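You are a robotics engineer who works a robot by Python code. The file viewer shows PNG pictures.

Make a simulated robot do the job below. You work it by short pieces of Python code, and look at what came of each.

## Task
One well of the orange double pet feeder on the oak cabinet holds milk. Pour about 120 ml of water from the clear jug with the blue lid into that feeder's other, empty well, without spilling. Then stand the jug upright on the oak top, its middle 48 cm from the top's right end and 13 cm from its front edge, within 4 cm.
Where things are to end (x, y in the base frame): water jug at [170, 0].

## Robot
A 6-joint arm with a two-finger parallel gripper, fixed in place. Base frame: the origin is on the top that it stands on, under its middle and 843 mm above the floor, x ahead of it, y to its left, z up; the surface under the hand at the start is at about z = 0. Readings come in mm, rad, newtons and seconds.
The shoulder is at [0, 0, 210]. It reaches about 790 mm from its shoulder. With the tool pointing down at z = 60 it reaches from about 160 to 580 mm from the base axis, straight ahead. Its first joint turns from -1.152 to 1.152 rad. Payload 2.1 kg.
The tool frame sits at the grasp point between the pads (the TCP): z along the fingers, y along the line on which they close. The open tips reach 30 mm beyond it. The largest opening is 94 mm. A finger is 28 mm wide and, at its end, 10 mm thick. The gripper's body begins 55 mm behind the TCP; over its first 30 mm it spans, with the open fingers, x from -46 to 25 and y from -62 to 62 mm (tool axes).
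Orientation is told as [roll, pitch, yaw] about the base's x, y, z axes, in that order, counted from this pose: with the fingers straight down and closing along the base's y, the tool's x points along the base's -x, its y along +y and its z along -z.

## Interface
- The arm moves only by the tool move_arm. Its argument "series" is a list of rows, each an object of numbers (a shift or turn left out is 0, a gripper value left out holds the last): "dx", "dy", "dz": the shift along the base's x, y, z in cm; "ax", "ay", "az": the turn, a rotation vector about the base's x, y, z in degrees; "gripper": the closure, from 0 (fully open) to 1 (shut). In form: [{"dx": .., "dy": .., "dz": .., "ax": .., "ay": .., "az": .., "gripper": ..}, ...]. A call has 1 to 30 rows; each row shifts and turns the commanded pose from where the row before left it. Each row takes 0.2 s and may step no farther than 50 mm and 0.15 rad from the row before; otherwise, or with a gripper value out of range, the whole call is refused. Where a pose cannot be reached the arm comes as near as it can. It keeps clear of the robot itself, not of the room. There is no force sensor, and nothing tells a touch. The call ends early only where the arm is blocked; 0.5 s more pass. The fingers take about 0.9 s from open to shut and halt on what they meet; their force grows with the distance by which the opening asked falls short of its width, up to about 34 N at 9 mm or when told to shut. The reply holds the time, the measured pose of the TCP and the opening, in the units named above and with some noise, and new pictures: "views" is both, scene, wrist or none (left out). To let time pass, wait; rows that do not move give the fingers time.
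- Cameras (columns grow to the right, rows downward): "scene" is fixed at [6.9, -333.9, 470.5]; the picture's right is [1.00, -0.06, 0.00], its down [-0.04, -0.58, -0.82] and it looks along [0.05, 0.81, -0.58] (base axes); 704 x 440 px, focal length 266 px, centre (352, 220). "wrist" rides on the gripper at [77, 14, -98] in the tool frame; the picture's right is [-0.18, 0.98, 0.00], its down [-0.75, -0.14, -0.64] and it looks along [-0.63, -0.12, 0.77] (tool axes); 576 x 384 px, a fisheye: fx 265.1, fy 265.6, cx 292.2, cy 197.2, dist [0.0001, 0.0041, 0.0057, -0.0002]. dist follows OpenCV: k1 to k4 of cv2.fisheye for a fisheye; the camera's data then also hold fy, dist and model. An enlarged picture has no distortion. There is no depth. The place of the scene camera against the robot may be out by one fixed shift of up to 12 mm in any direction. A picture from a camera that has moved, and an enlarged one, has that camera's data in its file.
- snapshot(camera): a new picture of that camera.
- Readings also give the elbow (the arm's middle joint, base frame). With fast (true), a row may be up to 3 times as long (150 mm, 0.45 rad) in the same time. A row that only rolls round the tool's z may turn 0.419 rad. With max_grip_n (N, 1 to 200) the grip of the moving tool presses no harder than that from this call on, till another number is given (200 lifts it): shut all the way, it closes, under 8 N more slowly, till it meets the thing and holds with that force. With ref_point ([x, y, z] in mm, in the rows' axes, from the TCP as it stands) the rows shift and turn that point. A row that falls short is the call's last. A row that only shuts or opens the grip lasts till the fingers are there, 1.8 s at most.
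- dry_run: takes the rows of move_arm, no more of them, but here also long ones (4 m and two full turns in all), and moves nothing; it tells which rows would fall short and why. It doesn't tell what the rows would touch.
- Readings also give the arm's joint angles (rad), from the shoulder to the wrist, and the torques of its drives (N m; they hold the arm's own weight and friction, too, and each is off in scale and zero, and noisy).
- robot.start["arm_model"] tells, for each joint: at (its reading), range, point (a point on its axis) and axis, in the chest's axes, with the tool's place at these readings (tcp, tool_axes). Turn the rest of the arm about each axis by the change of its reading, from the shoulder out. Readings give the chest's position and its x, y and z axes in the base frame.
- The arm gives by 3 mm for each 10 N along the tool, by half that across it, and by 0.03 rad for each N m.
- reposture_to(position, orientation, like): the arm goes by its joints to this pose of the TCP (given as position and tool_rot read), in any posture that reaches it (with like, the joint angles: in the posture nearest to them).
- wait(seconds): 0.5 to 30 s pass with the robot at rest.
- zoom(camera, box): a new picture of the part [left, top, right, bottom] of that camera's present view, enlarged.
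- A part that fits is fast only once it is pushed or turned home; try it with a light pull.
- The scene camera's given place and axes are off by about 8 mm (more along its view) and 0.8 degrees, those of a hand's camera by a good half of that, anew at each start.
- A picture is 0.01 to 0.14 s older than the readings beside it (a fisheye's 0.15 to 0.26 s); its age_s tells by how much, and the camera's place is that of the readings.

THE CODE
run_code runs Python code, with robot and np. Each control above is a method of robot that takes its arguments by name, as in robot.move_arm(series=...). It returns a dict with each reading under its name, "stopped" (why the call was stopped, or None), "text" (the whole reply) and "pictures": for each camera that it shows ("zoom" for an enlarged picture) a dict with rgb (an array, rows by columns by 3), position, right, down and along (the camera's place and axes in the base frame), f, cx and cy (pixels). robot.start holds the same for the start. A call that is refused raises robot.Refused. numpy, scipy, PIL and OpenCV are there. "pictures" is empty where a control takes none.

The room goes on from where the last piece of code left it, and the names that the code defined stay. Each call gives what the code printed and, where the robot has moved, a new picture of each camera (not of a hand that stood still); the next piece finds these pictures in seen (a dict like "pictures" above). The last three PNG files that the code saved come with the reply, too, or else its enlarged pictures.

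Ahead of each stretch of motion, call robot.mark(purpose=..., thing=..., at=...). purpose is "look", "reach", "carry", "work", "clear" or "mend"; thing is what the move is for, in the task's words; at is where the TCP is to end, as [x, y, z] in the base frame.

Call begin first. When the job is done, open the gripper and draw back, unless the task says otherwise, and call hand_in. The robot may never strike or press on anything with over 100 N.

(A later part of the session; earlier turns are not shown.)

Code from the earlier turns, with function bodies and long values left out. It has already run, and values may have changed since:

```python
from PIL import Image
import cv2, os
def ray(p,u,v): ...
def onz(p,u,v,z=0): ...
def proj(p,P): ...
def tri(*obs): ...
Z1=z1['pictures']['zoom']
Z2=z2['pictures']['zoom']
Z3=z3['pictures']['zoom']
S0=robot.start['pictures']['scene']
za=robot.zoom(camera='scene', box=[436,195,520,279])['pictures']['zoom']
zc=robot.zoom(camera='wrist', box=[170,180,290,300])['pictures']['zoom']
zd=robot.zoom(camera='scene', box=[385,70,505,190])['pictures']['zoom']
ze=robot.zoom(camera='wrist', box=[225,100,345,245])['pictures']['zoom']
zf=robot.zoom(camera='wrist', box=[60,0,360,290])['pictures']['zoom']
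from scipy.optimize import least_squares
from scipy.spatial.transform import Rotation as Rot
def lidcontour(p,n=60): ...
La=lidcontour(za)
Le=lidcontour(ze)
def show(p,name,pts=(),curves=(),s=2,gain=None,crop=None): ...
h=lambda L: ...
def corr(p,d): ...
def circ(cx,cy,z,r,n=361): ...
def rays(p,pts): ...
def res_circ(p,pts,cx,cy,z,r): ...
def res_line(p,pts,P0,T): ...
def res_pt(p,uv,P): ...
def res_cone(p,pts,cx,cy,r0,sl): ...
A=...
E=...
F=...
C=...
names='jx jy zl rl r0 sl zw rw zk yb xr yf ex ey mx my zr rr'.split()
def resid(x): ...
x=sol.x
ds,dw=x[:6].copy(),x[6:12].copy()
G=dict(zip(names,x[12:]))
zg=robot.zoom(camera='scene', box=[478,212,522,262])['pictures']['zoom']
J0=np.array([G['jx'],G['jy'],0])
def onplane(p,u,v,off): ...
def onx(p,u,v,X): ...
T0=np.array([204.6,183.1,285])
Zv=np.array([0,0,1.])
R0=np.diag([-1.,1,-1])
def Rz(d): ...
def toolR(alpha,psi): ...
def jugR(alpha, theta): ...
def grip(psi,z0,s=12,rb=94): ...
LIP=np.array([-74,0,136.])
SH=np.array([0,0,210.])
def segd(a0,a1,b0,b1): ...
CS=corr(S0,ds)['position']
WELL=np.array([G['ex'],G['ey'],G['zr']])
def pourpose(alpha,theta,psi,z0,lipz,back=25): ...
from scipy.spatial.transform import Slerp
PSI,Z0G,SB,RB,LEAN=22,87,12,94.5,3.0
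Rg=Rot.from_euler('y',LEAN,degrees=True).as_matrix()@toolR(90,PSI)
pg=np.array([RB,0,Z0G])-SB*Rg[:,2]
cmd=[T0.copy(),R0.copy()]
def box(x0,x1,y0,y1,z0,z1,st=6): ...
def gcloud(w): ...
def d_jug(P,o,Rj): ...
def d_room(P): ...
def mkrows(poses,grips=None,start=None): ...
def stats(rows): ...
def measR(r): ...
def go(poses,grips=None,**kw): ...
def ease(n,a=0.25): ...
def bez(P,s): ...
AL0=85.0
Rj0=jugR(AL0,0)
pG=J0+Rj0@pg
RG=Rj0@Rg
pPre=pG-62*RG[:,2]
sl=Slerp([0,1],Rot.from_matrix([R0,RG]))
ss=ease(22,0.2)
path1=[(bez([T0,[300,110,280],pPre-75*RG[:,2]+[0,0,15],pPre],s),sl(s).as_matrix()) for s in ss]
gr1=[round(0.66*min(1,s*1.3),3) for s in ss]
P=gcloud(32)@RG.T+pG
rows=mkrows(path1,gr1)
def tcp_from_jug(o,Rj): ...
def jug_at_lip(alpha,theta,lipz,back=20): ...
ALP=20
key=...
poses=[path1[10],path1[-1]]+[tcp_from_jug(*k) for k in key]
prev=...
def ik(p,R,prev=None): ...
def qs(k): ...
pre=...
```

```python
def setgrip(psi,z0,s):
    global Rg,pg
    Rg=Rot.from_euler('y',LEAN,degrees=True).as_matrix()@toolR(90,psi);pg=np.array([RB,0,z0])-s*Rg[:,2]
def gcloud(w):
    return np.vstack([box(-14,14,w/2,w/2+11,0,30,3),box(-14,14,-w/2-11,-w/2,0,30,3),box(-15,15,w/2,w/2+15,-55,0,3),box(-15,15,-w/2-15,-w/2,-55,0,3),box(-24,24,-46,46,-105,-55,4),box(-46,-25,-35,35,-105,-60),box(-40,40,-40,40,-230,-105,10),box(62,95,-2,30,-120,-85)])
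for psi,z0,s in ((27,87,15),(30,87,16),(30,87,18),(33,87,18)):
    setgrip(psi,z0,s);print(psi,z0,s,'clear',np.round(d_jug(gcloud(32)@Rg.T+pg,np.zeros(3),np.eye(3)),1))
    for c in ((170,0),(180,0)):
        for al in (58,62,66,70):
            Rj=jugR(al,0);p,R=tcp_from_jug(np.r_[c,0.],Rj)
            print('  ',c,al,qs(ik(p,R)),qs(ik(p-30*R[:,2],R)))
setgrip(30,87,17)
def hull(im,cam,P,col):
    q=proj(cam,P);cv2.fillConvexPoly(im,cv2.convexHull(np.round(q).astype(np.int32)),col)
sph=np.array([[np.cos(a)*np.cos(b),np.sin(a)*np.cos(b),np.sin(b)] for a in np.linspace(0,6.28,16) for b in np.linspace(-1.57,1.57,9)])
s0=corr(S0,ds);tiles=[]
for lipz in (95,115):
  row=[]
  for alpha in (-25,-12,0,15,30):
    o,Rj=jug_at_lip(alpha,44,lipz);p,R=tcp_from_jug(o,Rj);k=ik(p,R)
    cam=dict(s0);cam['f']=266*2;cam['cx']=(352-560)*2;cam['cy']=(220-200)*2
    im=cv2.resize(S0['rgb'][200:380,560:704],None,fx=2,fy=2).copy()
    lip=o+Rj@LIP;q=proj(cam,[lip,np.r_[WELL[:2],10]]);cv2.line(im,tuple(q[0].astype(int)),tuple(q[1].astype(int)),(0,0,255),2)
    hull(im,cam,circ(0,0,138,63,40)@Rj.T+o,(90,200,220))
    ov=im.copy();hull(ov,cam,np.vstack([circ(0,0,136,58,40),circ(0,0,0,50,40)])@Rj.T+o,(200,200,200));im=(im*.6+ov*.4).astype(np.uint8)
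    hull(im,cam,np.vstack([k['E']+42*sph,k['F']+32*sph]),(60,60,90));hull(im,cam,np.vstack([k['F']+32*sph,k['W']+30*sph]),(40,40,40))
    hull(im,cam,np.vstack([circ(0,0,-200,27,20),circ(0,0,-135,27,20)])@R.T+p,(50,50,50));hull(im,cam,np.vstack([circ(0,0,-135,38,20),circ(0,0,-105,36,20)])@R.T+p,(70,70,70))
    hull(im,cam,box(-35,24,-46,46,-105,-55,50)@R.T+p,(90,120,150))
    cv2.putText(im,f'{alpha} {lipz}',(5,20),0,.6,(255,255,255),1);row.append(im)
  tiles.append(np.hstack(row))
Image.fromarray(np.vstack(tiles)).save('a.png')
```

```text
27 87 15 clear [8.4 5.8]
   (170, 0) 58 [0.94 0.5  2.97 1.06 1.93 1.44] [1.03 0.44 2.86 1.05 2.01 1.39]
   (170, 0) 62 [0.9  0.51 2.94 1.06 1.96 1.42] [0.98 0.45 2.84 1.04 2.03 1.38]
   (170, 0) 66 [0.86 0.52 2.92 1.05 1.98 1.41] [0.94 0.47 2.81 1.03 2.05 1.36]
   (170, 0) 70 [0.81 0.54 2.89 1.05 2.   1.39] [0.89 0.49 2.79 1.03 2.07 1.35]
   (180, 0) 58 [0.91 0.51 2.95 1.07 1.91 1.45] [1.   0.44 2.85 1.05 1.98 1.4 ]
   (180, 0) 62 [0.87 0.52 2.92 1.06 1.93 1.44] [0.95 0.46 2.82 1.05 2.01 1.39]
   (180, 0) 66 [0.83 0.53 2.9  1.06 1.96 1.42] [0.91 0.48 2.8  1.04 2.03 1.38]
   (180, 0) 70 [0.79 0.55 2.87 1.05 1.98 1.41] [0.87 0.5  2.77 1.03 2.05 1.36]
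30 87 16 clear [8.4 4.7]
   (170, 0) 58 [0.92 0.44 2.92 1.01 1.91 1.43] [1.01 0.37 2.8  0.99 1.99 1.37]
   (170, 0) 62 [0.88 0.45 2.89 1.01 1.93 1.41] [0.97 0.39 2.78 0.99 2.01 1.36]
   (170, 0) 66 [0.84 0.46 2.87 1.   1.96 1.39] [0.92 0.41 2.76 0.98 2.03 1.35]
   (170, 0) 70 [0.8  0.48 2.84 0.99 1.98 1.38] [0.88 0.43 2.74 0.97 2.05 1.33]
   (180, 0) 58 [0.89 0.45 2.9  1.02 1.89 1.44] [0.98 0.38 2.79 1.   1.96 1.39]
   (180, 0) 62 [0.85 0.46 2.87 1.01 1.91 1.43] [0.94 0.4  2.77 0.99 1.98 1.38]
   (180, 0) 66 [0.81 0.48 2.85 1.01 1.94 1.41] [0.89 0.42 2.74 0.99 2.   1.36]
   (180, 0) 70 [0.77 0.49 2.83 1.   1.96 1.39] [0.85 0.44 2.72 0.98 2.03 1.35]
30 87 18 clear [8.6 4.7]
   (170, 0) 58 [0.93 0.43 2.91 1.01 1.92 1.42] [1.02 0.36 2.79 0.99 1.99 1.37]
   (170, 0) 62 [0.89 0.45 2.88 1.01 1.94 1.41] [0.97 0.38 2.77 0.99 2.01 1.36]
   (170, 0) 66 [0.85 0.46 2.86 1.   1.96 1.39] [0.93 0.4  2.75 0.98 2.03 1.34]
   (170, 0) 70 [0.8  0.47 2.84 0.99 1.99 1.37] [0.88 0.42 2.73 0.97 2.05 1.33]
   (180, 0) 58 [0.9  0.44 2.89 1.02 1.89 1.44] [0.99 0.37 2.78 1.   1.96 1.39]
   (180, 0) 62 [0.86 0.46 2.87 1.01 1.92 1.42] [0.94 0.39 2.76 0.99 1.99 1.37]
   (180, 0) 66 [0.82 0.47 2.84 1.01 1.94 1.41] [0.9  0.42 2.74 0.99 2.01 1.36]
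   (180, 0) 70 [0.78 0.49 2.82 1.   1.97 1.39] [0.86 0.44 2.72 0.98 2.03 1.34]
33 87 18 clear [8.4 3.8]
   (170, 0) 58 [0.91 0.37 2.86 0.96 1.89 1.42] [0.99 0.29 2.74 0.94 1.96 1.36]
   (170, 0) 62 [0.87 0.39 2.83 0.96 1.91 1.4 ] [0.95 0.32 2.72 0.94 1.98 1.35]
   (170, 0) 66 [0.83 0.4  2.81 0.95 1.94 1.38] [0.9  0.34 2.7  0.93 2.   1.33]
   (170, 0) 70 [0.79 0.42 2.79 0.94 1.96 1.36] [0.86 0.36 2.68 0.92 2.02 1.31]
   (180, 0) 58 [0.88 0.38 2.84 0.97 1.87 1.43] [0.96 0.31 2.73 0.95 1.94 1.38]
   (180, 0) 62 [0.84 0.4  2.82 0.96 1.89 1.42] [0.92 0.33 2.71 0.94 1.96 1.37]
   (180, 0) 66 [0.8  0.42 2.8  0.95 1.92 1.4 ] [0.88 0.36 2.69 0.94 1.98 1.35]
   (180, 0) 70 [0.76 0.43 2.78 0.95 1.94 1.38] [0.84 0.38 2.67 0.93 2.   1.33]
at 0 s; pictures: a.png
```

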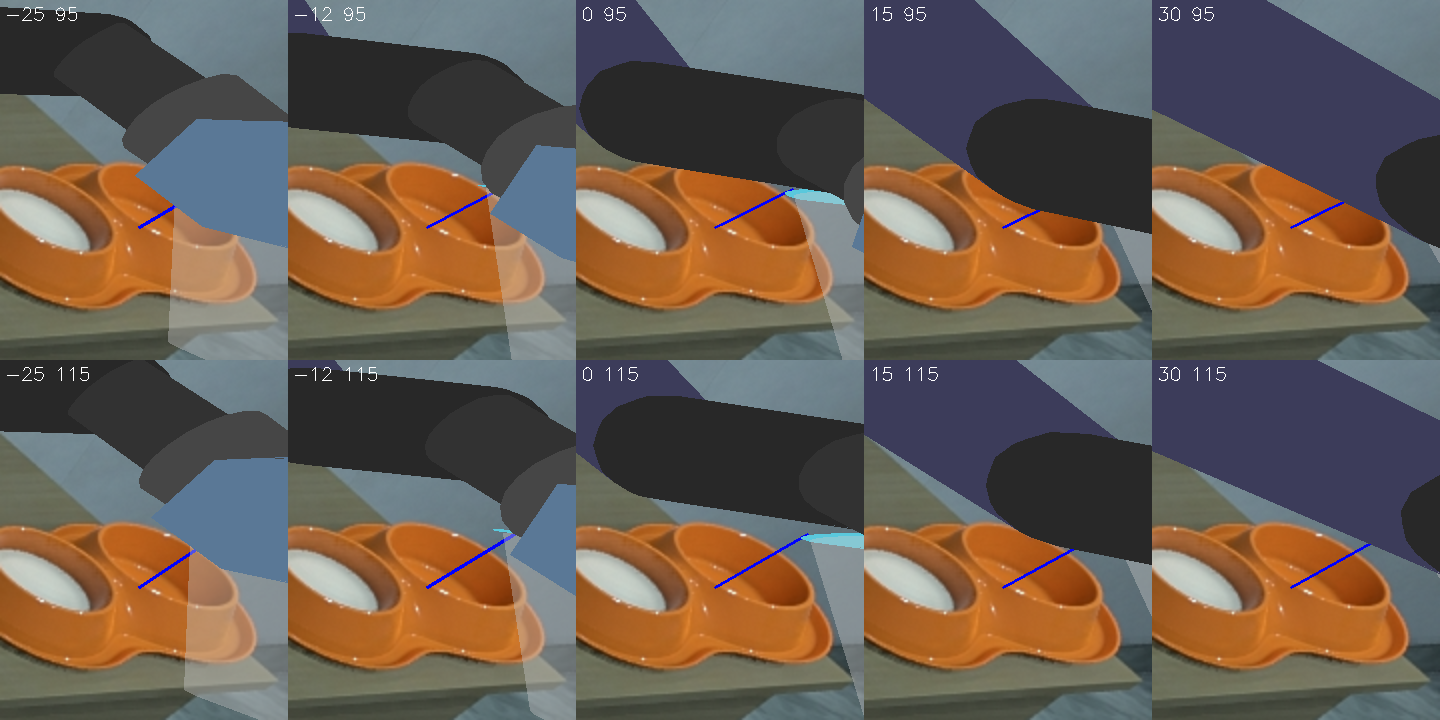

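```python
setgrip(31,86,16)
pG,RG=tcp_from_jug(J0,Rj0);pPre=pG-58*RG[:,2]
sl=Slerp([0,1],Rot.from_matrix([R0,RG]))
ss=ease(19,0.2)
path1=[(bez([T0,[310,105,285],pPre-70*RG[:,2]+[0,0,10],pPre],s),sl(s).as_matrix()) for s in ss]
gr1=[round(0.66*min(1,s*1.3),3) for s in ss]
for (p,R),g in zip(path1,gr1):
    P=gcloud(94*(1-g))@R.T+p
    print(p.round(0),qs(ik(p,R)),np.round(d_jug(P,J0,Rj0)),d_room(P))
print(stats(mkrows(path1,gr1)),robot.dry_run(series=mkrows(path1,gr1))['text'])
ALP=-4;ALF=62;CF=np.array([173,0,0.])
key=[(J0,Rj0),(J0+[0,0,85],Rj0),(np.array([480,20,90.]),jugR(45,0)),jug_at_lip(ALP,5,205),jug_at_lip(ALP,20,150),jug_at_lip(ALP,35,105),jug_at_lip(ALP,44,95),jug_at_lip(ALP,52,90),jug_at_lip(ALP,35,105),jug_at_lip(ALP,5,205),(np.array([400,-100,70.]),jugR(30,0)),(CF+[40,-10,50],jugR(ALF-5,0)),(CF+[0,0,15],jugR(ALF,0)),(CF-[0,0,3],jugR(ALF,0))]
poses=[path1[9],path1[-1]]+[tcp_from_jug(*k) for k in key]
p,R=poses[-1];R2=Rz(-5)@R
poses+=[(p-36*R2[:,2],R2),(p-45*R2[:,2]+[45,-10,45],Rz(-15)@R)]
prev=ik(T0,R0)['wr']
for p,R in poses:
    k=ik(p,R,prev);prev=k['wr'];print(p.round(0),qs(k),d_room(gcloud(10)@R.T+p))
print(robot.dry_run(series=mkrows(poses))['text'])
```

```text
[206. 182. 285.] [-0.72 -0.3   1.44  0.    1.57  0.73] [120. 204.] {'table': 254, 'feeder': 325, 'wall': -4, 'base': 162, 'box': 198}
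[213. 177. 285.] [-0.67 -0.29  1.45  0.03  1.57  0.71] [117. 200.] {'table': 253, 'feeder': 319, 'wall': 1, 'base': 164, 'box': 197}
[228. 166. 283.] [-0.57 -0.26  1.46  0.08  1.58  0.68] [112. 190.] {'table': 249, 'feeder': 307, 'wall': 14, 'base': 169, 'box': 196}
[248. 151. 279.] [-0.44 -0.22  1.5   0.15  1.61  0.66] [103. 173.] {'table': 242, 'feeder': 290, 'wall': 31, 'base': 177, 'box': 194}
[268. 136. 272.] [-0.32 -0.16  1.55  0.22  1.64  0.64] [ 88. 152.] {'table': 233, 'feeder': 271, 'wall': 48, 'base': 188, 'box': 192}
[287. 121. 264.] [-0.22 -0.09  1.61  0.29  1.68  0.65] [ 74. 132.] {'table': 223, 'feeder': 252, 'wall': 63, 'base': 199, 'box': 191}
[305. 107. 253.] [-0.13 -0.01  1.67  0.35  1.72  0.67] [ 64. 113.] {'table': 212, 'feeder': 233, 'wall': 79, 'base': 212, 'box': 190}
[323.  95. 241.] [-0.05  0.07  1.74  0.42  1.75  0.71] [57. 96.] {'table': 200, 'feeder': 214, 'wall': 94, 'base': 226, 'box': 191}
[340.  84. 229.] [0.02 0.15 1.81 0.48 1.79 0.77] [51. 81.] {'table': 188, 'feeder': 195, 'wall': 107, 'base': 240, 'box': 193}
[355.  74. 215.] [0.07 0.23 1.88 0.55 1.81 0.83] [42. 72.] {'table': 175, 'feeder': 176, 'wall': 119, 'base': 252, 'box': 196}
[369.  67. 201.] [0.12 0.31 1.95 0.62 1.83 0.91] [35. 64.] {'table': 162, 'feeder': 157, 'wall': 129, 'base': 264, 'box': 201}
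[381.  62. 187.] [0.16 0.39 2.02 0.69 1.84 1.  ] [28. 59.] {'table': 150, 'feeder': 138, 'wall': 136, 'base': 274, 'box': 207}
[391.  59. 173.] [0.19 0.46 2.09 0.76 1.84 1.1 ] [22. 53.] {'table': 137, 'feeder': 122, 'wall': 142, 'base': 284, 'box': 213}
[400.  59. 159.] [0.21 0.51 2.17 0.83 1.83 1.2 ] [18. 48.] {'table': 126, 'feeder': 108, 'wall': 144, 'base': 291, 'box': 218}
[407.  61. 147.] [0.22 0.56 2.24 0.89 1.81 1.31] [17. 42.] {'table': 115, 'feeder': 95, 'wall': 143, 'base': 297, 'box': 220}
[411.  67. 135.] [0.22 0.6  2.32 0.96 1.77 1.42] [16. 35.] {'table': 106, 'feeder': 79, 'wall': 139, 'base': 300, 'box': 221}
[413.  74. 128.] [0.22 0.62 2.38 1.   1.73 1.5 ] [17. 27.] {'table': 99, 'feeder': 67, 'wall': 132, 'base': 298, 'box': 222}
[413.  78. 125.] [0.22 0.63 2.41 1.02 1.71 1.54] [17. 22.] {'table': 95, 'feeder': 62, 'wall': 127, 'base': 296, 'box': 221}
[413.  78. 124.] [0.22 0.63 2.41 1.02 1.71 1.55] [17. 22.] {'table': 95, 'feeder': 61, 'wall': 126, 'base': 296, 'box': 221}
(19, np.float64(25.9), np.float64(0.126)) every row is in reach
[355.  74. 215.] [0.07 0.23 1.88 0.55 1.81 0.83] {'table': 179, 'feeder': 175, 'wall': 131, 'base': 252, 'box': 210}
[413.  78. 124.] [0.22 0.63 2.41 1.02 1.71 1.55] {'table': 95, 'feeder': 61, 'wall': 127, 'base': 296, 'box': 222}
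[416. 128.  94.] [0.1  0.72 2.52 1.03 1.61 1.61] {'table': 65, 'feeder': 48, 'wall': 77, 'base': 296, 'box': 204}
[416. 128. 179.] [0.1  0.46 2.23 1.03 1.61 1.61] {'table': 150, 'feeder': 123, 'wall': 77, 'base': 299, 'box': 238}
[537. -57. 184.] [0.4  0.62 2.11 1.   1.27 1.82] {'table': 155, 'feeder': 103, 'wall': 262, 'base': 338, 'box': 364}
[ 576. -227.  178.] [0.48 0.63 2.13 0.56 0.65 2.43] {'table': 171, 'feeder': 153, 'wall': 409, 'base': 334, 'box': 387}
[ 576. -228.  169.] [0.43 0.63 2.2  0.31 0.54 2.44] {'table': 162, 'feeder': 143, 'wall': 373, 'base': 327, 'box': 363}
[ 576. -218.  168.] [ 0.35  0.63  2.26 -0.05  0.45  2.57] {'table': 152, 'feeder': 130, 'wall': 330, 'base': 320, 'box': 337}
[ 577. -206.  182.] [ 0.3   0.6   2.26 -0.33  0.42  2.71] {'table': 160, 'feeder': 131, 'wall': 303, 'base': 315, 'box': 326}
[ 578. -192.  197.] [ 0.25  0.57  2.25 -0.6   0.42  2.86] {'table': 169, 'feeder': 134, 'wall': 278, 'base': 312, 'box': 318}
[ 576. -218.  168.] [ 0.35  0.63  2.26 -0.05  0.45  2.57] {'table': 152, 'feeder': 130, 'wall': 330, 'base': 320, 'box': 337}
[ 576. -227.  178.] [0.48 0.63 2.13 0.56 0.65 2.43] {'table': 171, 'feeder': 153, 'wall': 409, 'base': 334, 'box': 387}
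[ 436. -189.  164.] [0.76 0.49 2.3  1.02 1.35 1.77] {'table': 141, 'feeder': 119, 'wall': 398, 'base': 287, 'box': 357}
[285. -73. 144.] [0.83 0.23 2.56 1.01 1.82 1.48] {'table': 115, 'feeder': 136, 'wall': 276, 'base': 169, 'box': 193}
[250. -57. 109.] [0.87 0.35 2.79 0.99 1.92 1.41] {'table': 80, 'feeder': 142, 'wall': 260, 'base': 137, 'box': 151}
[250. -57.  91.] [0.87 0.46 2.89 0.99 1.92 1.41] {'table': 62, 'feeder': 134, 'wall': 260, 'base': 135, 'box': 147}
[234. -83. 110.] [0.99 0.34 2.79 0.98 1.95 1.39] {'table': 81, 'feeder': 158, 'wall': 286, 'base': 131, 'box': 168}
[ 275. -100.  159.] [0.94 0.11 2.49 1.02 1.76 1.52] {'table': 131, 'feeder': 158, 'wall': 304, 'base': 160, 'box': 216}
every row is in reach
at 0 s; pictures: scene, wrist
```

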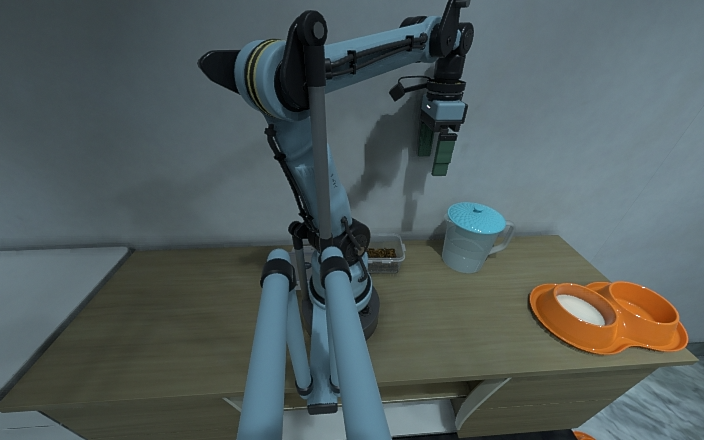

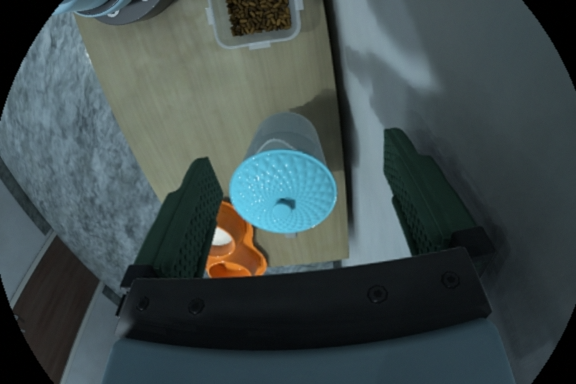

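```python
WB=[600,270,690,335]
ref_well=robot.zoom(camera='scene',box=WB)['pictures']['zoom']
path1=[(bez([T0,[315,100,285],pPre-72*RG[:,2]+[14,0,8],pPre],s),sl(s).as_matrix()) for s in ss]
print(min(d_jug(gcloud(94*(1-g))@R.T+p,J0,Rj0)[0] for (p,R),g in zip(path1,gr1)),robot.dry_run(series=mkrows(path1,gr1))['text'])
robot.mark(purpose='reach',thing='handle of the water jug',at=[round(float(v)) for v in pG])
r1=go(path1,gr1,views='both')
W1=r1['pictures']['wrist'];print({k:v for k,v in W1.items() if k!='rgb'})
w1a=robot.zoom(camera='wrist',box=[210,90,370,250])['pictures']['zoom']
w1b=robot.zoom(camera='wrist',box=[40,60,280,300])['pictures']['zoom']
s1a=robot.zoom(camera='scene',box=[436,195,560,290])['pictures']['zoom']
```

```text
17.399092589276673 every row is in reach
stopped None t 4.3 pos [414.4, 78.4, 123.6] err [ 0.9  0.2 -0.5] roterr [-0.11 -0.11  0.24] w 32.2 
q [0.216, 0.637, 0.0, 2.412, 1.025, 1.71, 1.545] tq [-0.07, -11.04, 0.13, -5.05, 0.91, 0.14, -0.15]
{'position': array([431.8,  32.6, 238.9]), 'right': array([ 0.9623, -0.1758, -0.2075]), 'down': array([-0.2345, -0.9226, -0.3062]), 'along': array([-0.1377,  0.3433, -0.9291]), 'f': 265.1, 'cx': 292.2, 'cy': 197.2, 'fy': 265.6, 'dist': array([ 0.0001,  0.0041,  0.0057, -0.0002]), 'model': 'fisheye', 'age_s': 0.196}
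at 4 s; pictures: scene, wrist, 036_zoom.png, 037_zoom.png, 038_zoom.png
```

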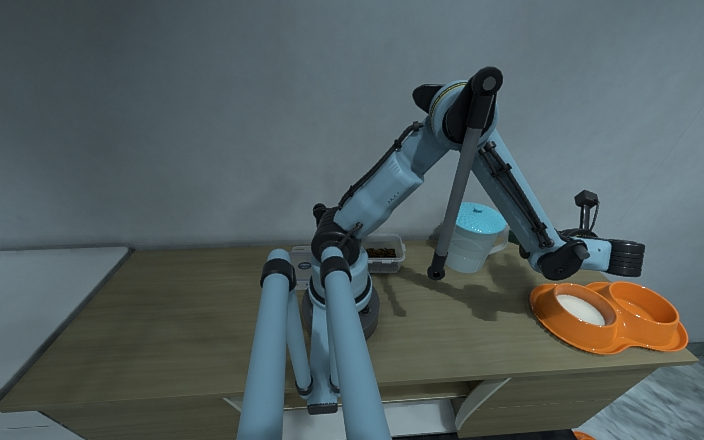

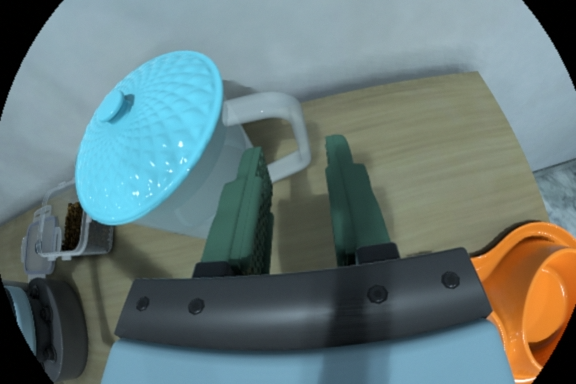

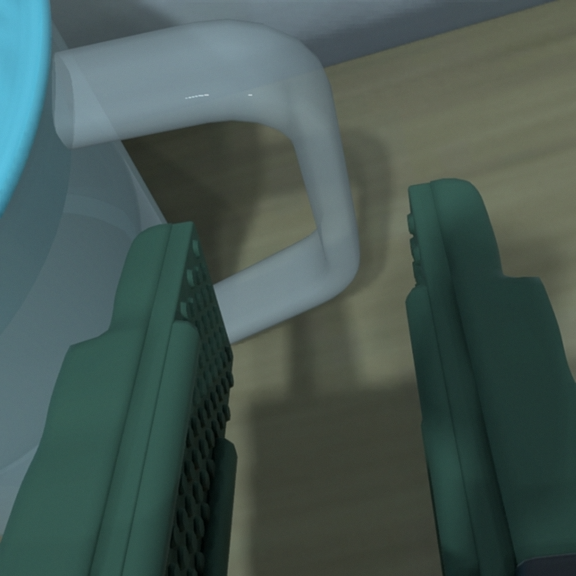

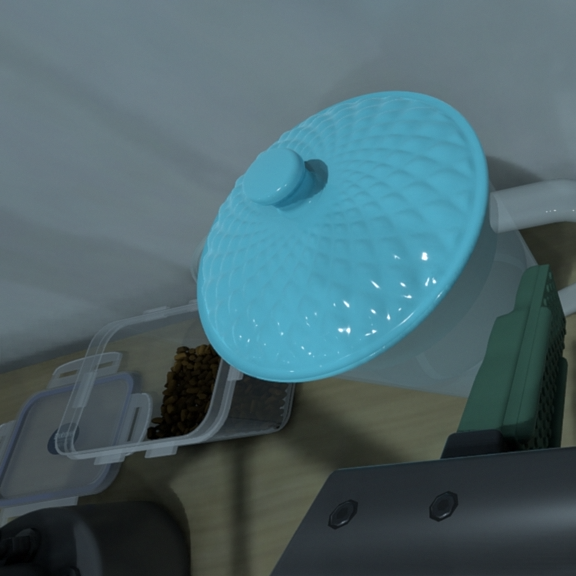

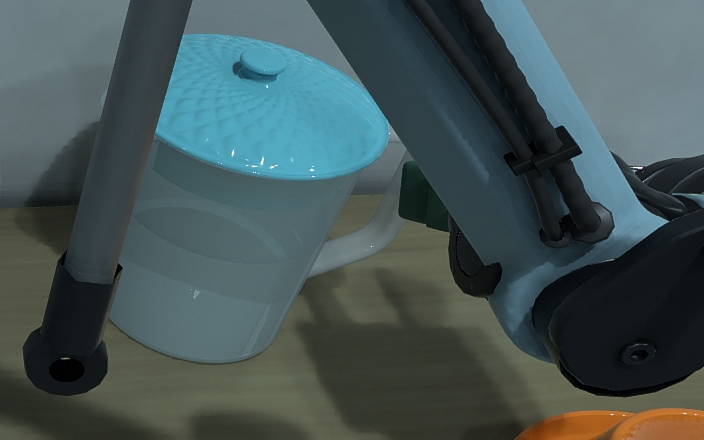

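```python
w1c=robot.zoom(camera='wrist',box=[455,205,576,384])['pictures']['zoom']
w1d=robot.zoom(camera='wrist',box=[400,40,560,230])['pictures']['zoom']
L1=lidcontour(w1b)
show(w1b,'a.png',L1,gain=(30,170));show(w1a,'b.png',gain=(20,160));show(w1c,'c.png')
```

```text
at 4 s; pictures: a.png, b.png, c.png
```

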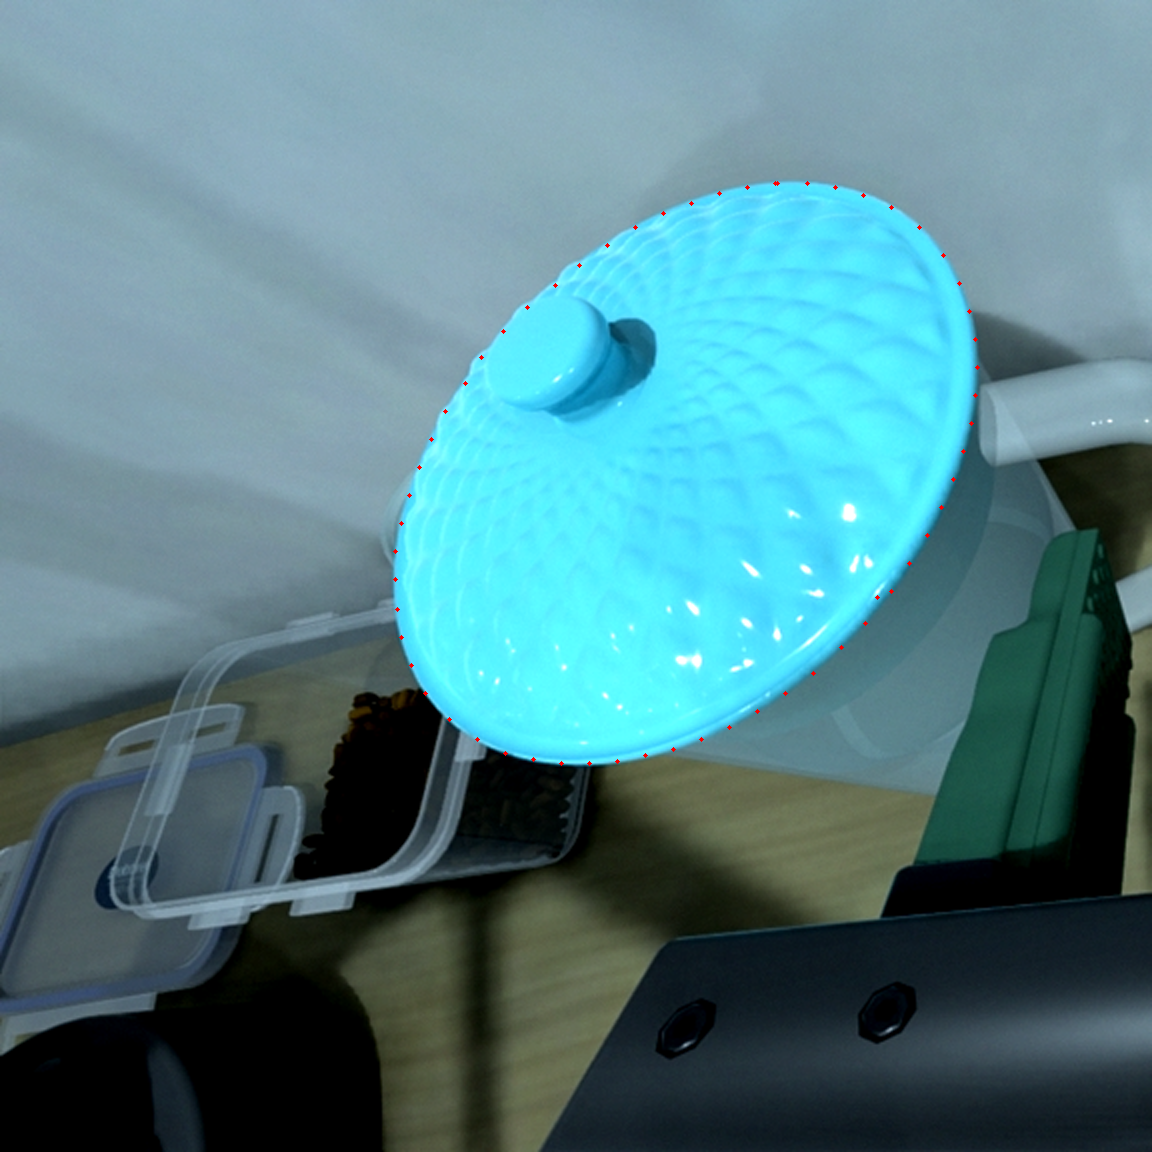

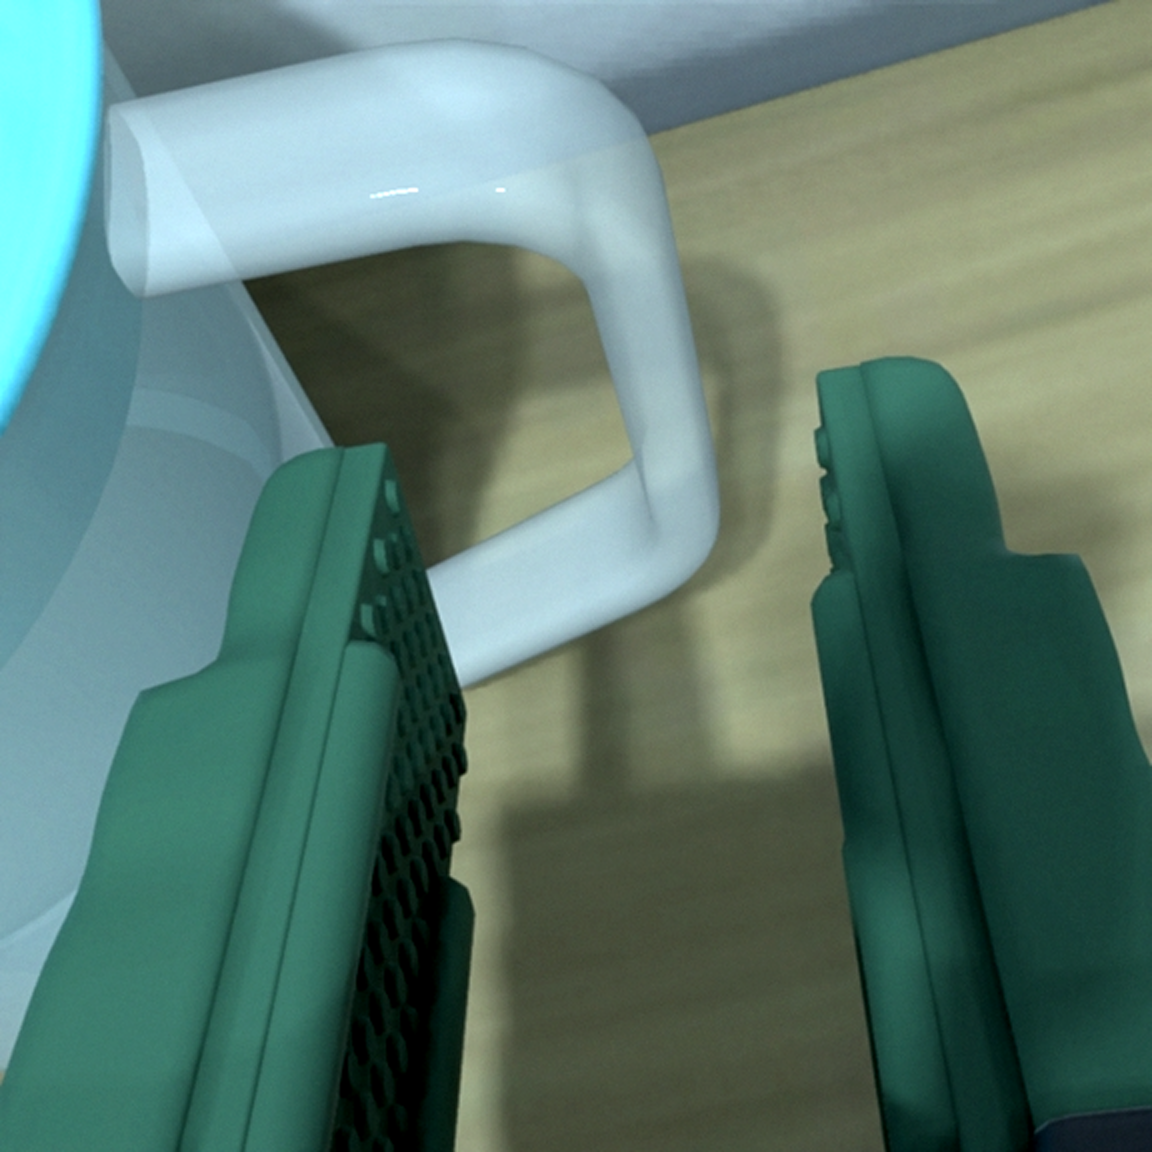

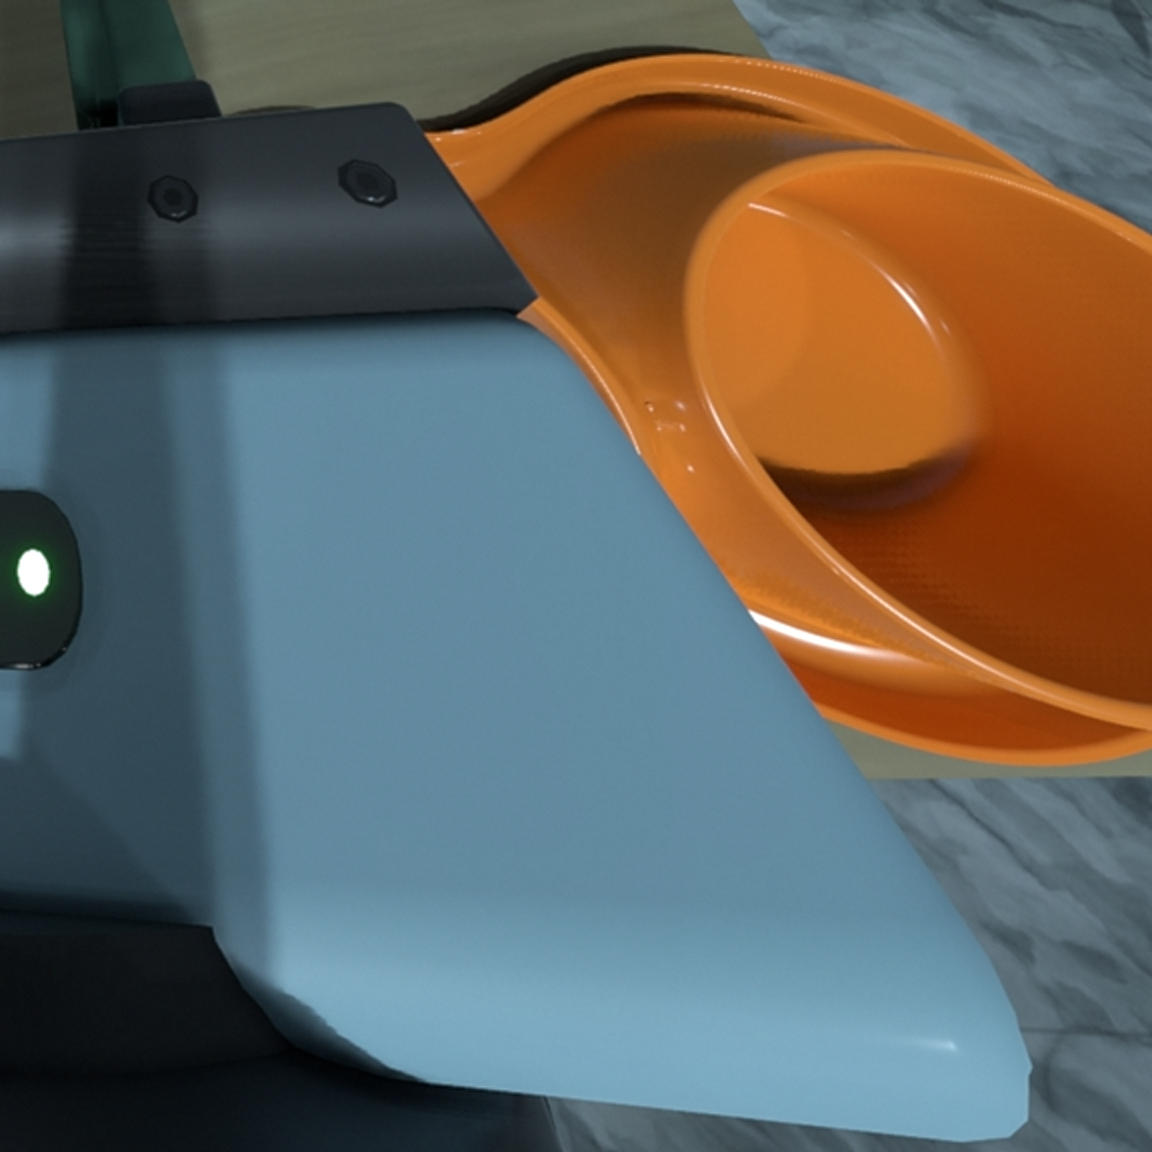

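```python
show(w1d,'a.png',s=1.5)
w1e=robot.zoom(camera='wrist',box=[120,150,260,260])['pictures']['zoom']
show(w1e,'b.png',gain=(60,150))
```

```text
at 4 s; pictures: a.png, b.png
```

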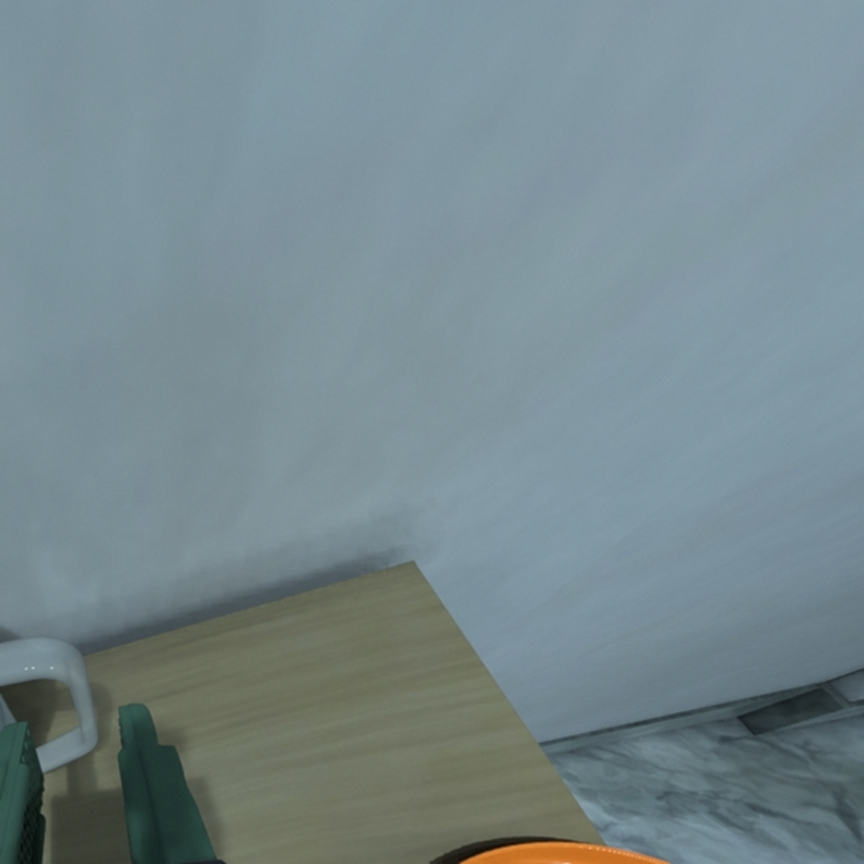

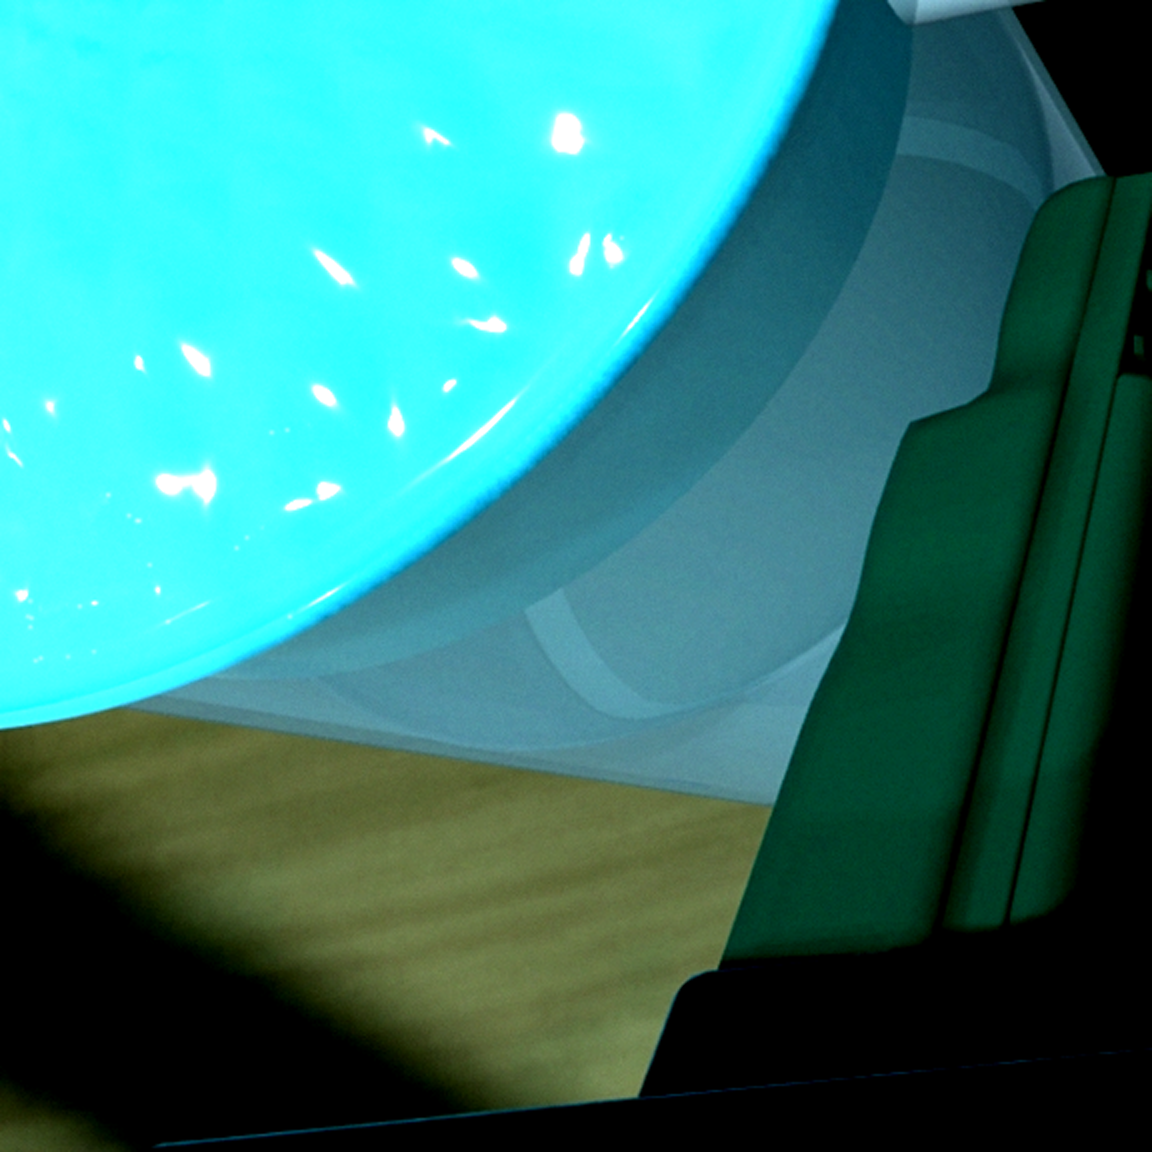

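```python
def corrw(p,d):
    B=np.stack([p['right'],p['down'],p['along']],1).astype(float)
    u,_,vt=np.linalg.svd(B);B=u@vt
    B2=B@Rot.from_rotvec(np.radians(d[3:6])).as_matrix()
    q=dict(p);q['position']=np.array(p['position'])+B@d[:3];q['right'],q['down'],q['along']=B2.T;return q
def res_cone(p,pts,cx,cy,r0,sl):
    o,D=rays(p,pts);out=[]
    s=np.linspace(60,900,3361)
    for d in D:
        X=o+np.outer(s,d);out.append(np.min(np.hypot(X[:,0]-cx,X[:,1]-cy)-(r0+sl*X[:,2])))
    return np.array(out)
L1n=np.array([q for q in L1 if (q[0]*2>720) or (q[1]*2>560)])
P1=np.array(r1['position']);R1=measR(r1)
def resid2(x):
    ds,dw=x[:6],x[6:12];g=dict(zip(names,x[12:12+len(names)]));n1=x[-6:]
    a,f2,d_,s0,z1_=[corr(p,ds) for p in(za,Z2,zd,S0,Z1)];e,c,f,z3_=[corrw(p,dw) for p in(ze,zc,zf,Z3)]
    wa0=corrw(w1a,dw)
    wa,wb,wc,wd,we=[corr(corrw(p,dw),n1) for p in(w1a,w1b,w1c,w1d,w1e)]
    r=[ds[:3]/9,ds[3:]/0.6,dw[:3]/3,dw[3:]/0.35,n1[:3]/0.8,n1[3:]/0.2]
    J=(g['jx'],g['jy'])
    for p,L,D in((a,La,A),(e,Le,E)):
        r+=[res_circ(p,L,*J,g['zl'],g['rl'])/1.5,res_circ(p,D['bot'],*J,2,g['r0']-0.5),res_cone(p,D['side'],*J,g['r0'],g['sl']),res_circ(p,D['wat'],*J,g['zw'],g['rw']),res_line(p,D['back'],[0,g['yb'],0],[1,0,0])]
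    r+=[res_pt(a,(356.5,67.5),[*J,g['zk']])/.7,res_pt(e,(281.5,440),[*J,g['zk']])/.7]
    r+=[res_circ(f2,F['e'],g['ex'],g['ey'],g['zr'],g['rr']),res_circ(f2,F['m'],g['mx'],g['my'],g['zr'],g['rr']),res_circ(c,C['e'],g['ex'],g['ey'],g['zr'],g['rr'])/1.5,res_circ(c,C['m'],g['mx'],g['my'],g['zr'],g['rr'])/1.5]
    r+=[res_line(f2,F['right'],[g['xr'],0,0],[0,1,0]),res_line(f2,F['front'],[0,g['yf'],0],[1,0,0]),res_line(z3_,[(240,557),(486,533)],[g['xr'],0,0],[0,1,0]),res_pt(z1_,(666,220),[g['xr'],g['yb'],0])]
    r+=[res_line(f,[(170,222),(260,345),(345,465)],[0,g['yf'],0],[1,0,0])/3,res_line(f,[(480,0),(495,230),(513,515)],[0,g['yb'],0],[1,0,0])/3]
    r+=[res_line(s0,[(3,404),(200,394)],[0,g['yf'],0],[1,0,0])/4,res_line(s0,[(133,251),(260,246.5)],[0,g['yb'],0],[1,0,0])/4]
    r+=[res_pt(d_,(330,389),[204.7,127,255])/1.5,res_pt(d_,(275,317),[204.7,230,255])/1.5]
    r+=[np.array([g['xr']-650,g['yf']+130])/4]
    r+=[res_circ(wb,L1n,*J,g['zl'],g['rl'])/1.5,res_pt(wb,(272.5,176),[*J,g['zk']])/.8,res_line(wa,h([(655,135),(1110,3)]),[0,g['yb'],0],[1,0,0]),
        res_cone(we,h([(130,708),(450,757),(775,805),(1012,5),(1105,175)]),*J,g['r0'],g['sl'])/.7,res_circ(we,h([(325,680),(420,728),(520,750),(620,738),(740,695),(840,625),(1000,12),(1035,90),(1052,175)]),*J,g['zw'],g['rw']),
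        res_circ(wc,h([(703,310),(720,240),(780,185),(880,165),(980,177),(1080,216),(1150,256),(720,400),(790,505),(900,607),(1020,670),(1150,705)]),g['ex'],g['ey'],g['zr'],g['rr']),
        res_line(wc,h([(732,0),(770,55)]),[g['xr'],0,0],[0,1,0]),res_line(wc,h([(870,778),(1150,776)]),[0,g['yf'],0],[1,0,0]),res_pt(wd,(276,374),[g['xr'],g['yb'],0])]
    for uv,t in (((193,222),(14,-17,30)),((409,187),(14,17,30)),((232,355),(-14,-17,30))):
        r.append(res_pt(wa0,uv,P1+R1@np.array(t))/1.0)
    return np.concatenate(r)
x2=np.r_[ds,np.zeros(6),x[12:],np.zeros(6)]
sol=least_squares(resid2,x2,loss='soft_l1',x_scale='jac');x2=sol.x
print(np.round(x2[:12],2),np.round(x2[-6:],2));G2=dict(zip(names,x2[12:]));print({k:round(float(v),2) for k,v in G2.items()});rr_=resid2(x2);print(np.round(rr_[-70:],1),np.sqrt((rr_**2).mean()))
cov=np.linalg.inv(sol.jac.T@sol.jac);print(np.round(np.sqrt(np.diag(cov)),1))
```

```text
[ -7.75 -12.17  19.76  -0.11  -0.26   0.04  -3.02  -4.42   4.78  -0.36
  -0.27  -0.5 ] [-0.52  0.14  0.12  0.    0.13  0.04]
{'jx': 322.51, 'jy': 145.36, 'zl': 138.14, 'rl': 63.47, 'r0': 50.24, 'sl': 0.06, 'zw': 75.67, 'rw': 53.4, 'zk': 162.36, 'yb': 232.39, 'xr': 653.59, 'yf': -137.97, 'ex': 604.88, 'ey': -42.74, 'mx': 485.28, 'my': -40.43, 'zr': 50.2, 'rr': 49.12}
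[-0.1 -0.1 -0.2 -0.2 -0.3 -0.4 -0.3 -0.3  0.5 -0.3 -0.1 -0.1 -0.1 -0.1
 -0.1 -0.2 -0.1 -0.1 -0.1  0.1  0.1  0.2  0.1  0.1  0.1  0.  -0.1 -0.2
 -0.1 -0.3  0.1 -0.   0.2  0.2 -0.3  0.4 -0.3  0.1  0.4 -0.2  0.   0.
  0.4 -0.4  0.   0.2  0.2  0.1 -0.1 -0.1 -0.4  0.1  0.3 -0.3  0.1 -0.4
  0.2  0.2  0.2  0.4  0.1  0.2  0.1 -0.2 -0.1 -0.5  0.1 -0.5  0.2  0.4] 0.40354107684905144
[2.2 2.7 2.3 0.1 0.1 0.1 0.6 0.7 1.4 0.1 0.1 0.1 0.7 0.6 0.6 0.3 0.4 0.
 0.8 0.4 1.  0.9 1.8 1.6 1.7 1.3 1.3 1.3 0.8 0.3 0.8 0.7 0.7 0.1 0.2 0.1]
at 4 s; pictures: none, as the robot has not moved
```

```python
ds,dw,n1=x2[:6],x2[6:12],x2[-6:];G=G2;J0=np.array([G['jx'],G['jy'],0]);WELL=np.array([G['ex'],G['ey'],G['zr']])
wa=corr(corrw(w1a,dw),n1);g_=corr(zg,ds);e=corrw(ze,dw);a=corr(za,ds);wb=corr(corrw(w1b,dw),n1)
sp,er=tri((a,173,114),(e,252,169));print('spout',sp,er,np.degrees(np.arctan2(sp[1]-G['jy'],sp[0]-G['jx'])),np.hypot(sp[1]-G['jy'],sp[0]-G['jx']))
obs=[(wa,h([(200,88),(330,57),(450,38),(530,48),(600,80),(645,130),(668,220),(692,340),(714,470),(718,530),(695,578),(600,625),(470,685),(200,288),(330,262),(450,240),(530,248),(582,277),(605,350),(632,455),(560,503),(440,565)])),
 (g_,h([(950,200),(988,265),(985,320),(920,440),(835,600),(800,640),(745,672),(540,742),(810,141),(860,143),(905,162),(820,243),(875,246),(876,268),(795,435),(750,525),(700,570),(590,610)])),
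 (e,h([(583,1062),(587,1083),(610,1093),(660,1090),(674,1080),(677,1055)]))]
def hsdf(Q,v):
    H=np.array([[50,v[1]],[v[2],v[3]],[v[4],v[5]],[v[6],v[7]],[v[8],v[9]],[v[10],v[11]],[50,v[12]]]);dd=1e9
    for a_,b_ in zip(H[:-1],H[1:]):
        u=b_-a_;s=np.clip((Q[:,[0,2]]-a_)@u/(u@u),0,1);dd=np.minimum(dd,np.linalg.norm(Q[:,[0,2]]-a_-s[:,None]*u,axis=1))
    ht,hw,rc=v[13],v[14],3.5
    a_=dd-(ht-rc);b_=np.abs(Q[:,1])-(hw-rc)
    return np.hypot(np.maximum(a_,0),np.maximum(b_,0))+np.minimum(np.maximum(a_,b_),0)-rc+0.0
v0=np.array([-5,121,83,121,91,117,95.5,108,92.5,56,86,46,26,4.5,9])
def rh(v):
    Rj=jugR(90+v[0],0);out=[]
    for p,pts in obs:
        o,D=rays(p,pts);c=np.linalg.norm(J0+[85,0,85]-o);s=np.arange(c-70,c+70,0.25)
        for d in D: out.append(hsdf((o+np.outer(s,d)-J0)@Rj,v).min())
    return np.r_[out,(v-v0)/8]
sh=least_squares(rh,v0,diff_step=1e-3);print(sh.x.round(1),sh.fun.round(1))
```

```text
spout [248.19652336 152.09622986 136.62288156] [0.2, 0.2] 174.81962369092167 74.6185869807469
[ -4.5 122.2  84.6 121.6  92.2 117.9  97.6 109.9  94.4  52.8  89.1  45.9
  23.9   3.8   8.7] [-0.   0.1  0.2  0.1  0.4 -0.4  0.1  0.2  0.  -0.4  0.4 -0.1  0.1 -0.
  0.  -0.  -0.1  0.  -0.2  0.  -0.1 -0.1 -0.3 -0.2  0.2  0.  -0.1 -0.
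 -0.1 -0.1  0.1  0.  -0.2 -0.   0.2  0.3 -0.1 -0.2  0.1  0.1 -0.5  0.2
  0.1  0.1 -0.1 -0.3  0.1  0.2  0.2  0.1  0.2  0.1  0.3  0.2  0.2 -0.4
  0.4 -0.  -0.3 -0.1 -0. ]
at 4 s; pictures: none, as the robot has not moved
```

```python
RB,LEAN,AL0=96.3,3.2,85.3;setgrip(31,86,16);Rj0=jugR(AL0,0);pG,RG=tcp_from_jug(J0,Rj0)
LIP=np.array([-74.6,0,136.6])
def lerp(a,b,ss):
    s_=Slerp([0,1],Rot.from_matrix([a[1],b[1]]));return [(a[0]*(1-s)+b[0]*s,s_(min(1,s)).as_matrix()) for s in ss]
tgt=(pG-np.array([0.7,0,-0.4]),RG)
path2=lerp(tuple(cmd),tgt,ease(7,0.4))
print(pG,[np.round(d_jug(gcloud(32)@R.T+p,J0,Rj0),1).tolist() for p,R in path2])
robot.mark(purpose='reach',thing='handle of the water jug',at=[round(float(v)) for v in pG])
r2=go(path2,views='both')
w2a=robot.zoom(camera='wrist',box=[210,90,370,250])['pictures']['zoom']
w2b=robot.zoom(camera='wrist',box=[10,100,250,340])['pictures']['zoom']
```

```text
[417.82119848 123.76187671  94.22776015] [[15.9, 16.3], [14.7, 10.3], [13.0, 4.9], [12.7, 5.3], [10.3, 5.0], [9.6, 4.8], [9.6, 4.7]]
stopped None t 6.0 pos [418.3, 123.5, 95.2] err [ 1.2 -0.3  0.6] roterr [-0.05  0.1  -0.18] w 32.2 
q [0.108, 0.721, 0.0, 2.513, 1.028, 1.621, 1.607] tq [-0.14, -10.73, 0.25, -4.31, 0.96, 0.03, -0.09]
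at 6 s; pictures: scene, wrist, 044_zoom.png, 045_zoom.png
```

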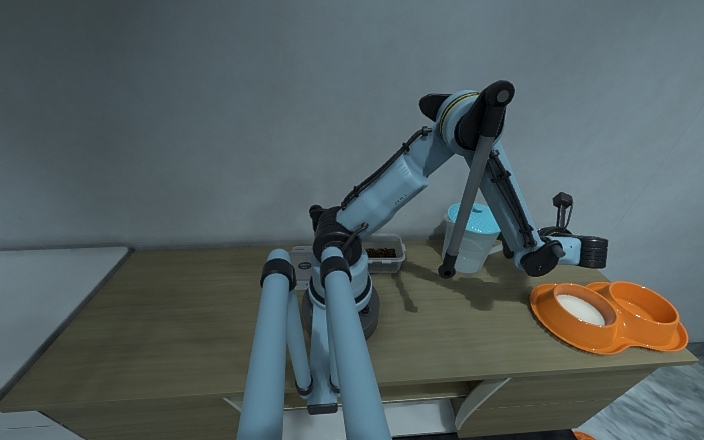

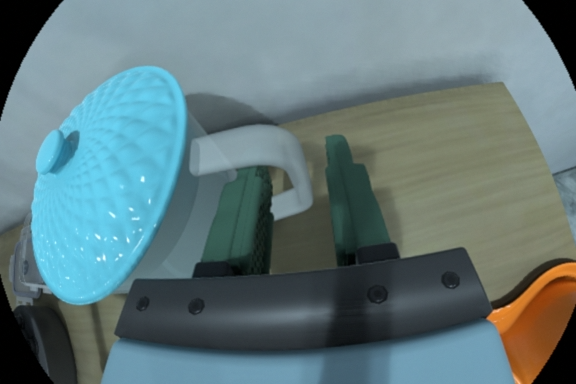

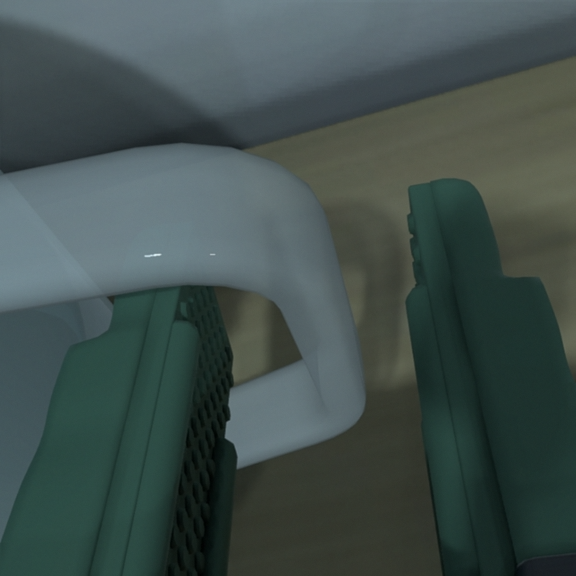

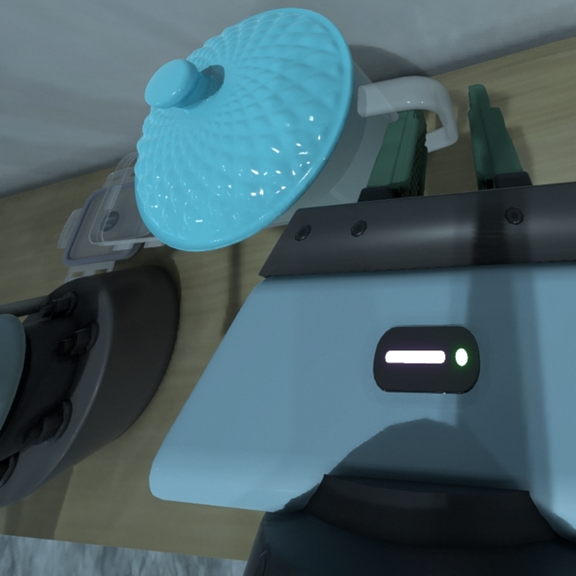

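```python
LB=[20,55,330,310]
w2c=robot.zoom(camera='wrist',box=[25,60,215,310])['pictures']['zoom']
r3=go([tuple(cmd)],[1.0],views='both')
w3a=robot.zoom(camera='wrist',box=[210,90,370,250])['pictures']['zoom']
w3c=robot.zoom(camera='wrist',box=[25,60,215,310])['pictures']['zoom']
```

```text
stopped None t 6.8 pos [418.4, 123.5, 95.1] err [ 1.3 -0.3  0.5] roterr [-0.16  0.12 -0.18] w 10.7 
q [0.108, 0.721, 0.0, 2.513, 1.028, 1.621, 1.607] tq [-0.03, -10.91, 0.09, -4.56, 1.08, 0.09, -0.11]
at 7 s; pictures: scene, wrist, 047_zoom.png, 049_zoom.png, 050_zoom.png
```

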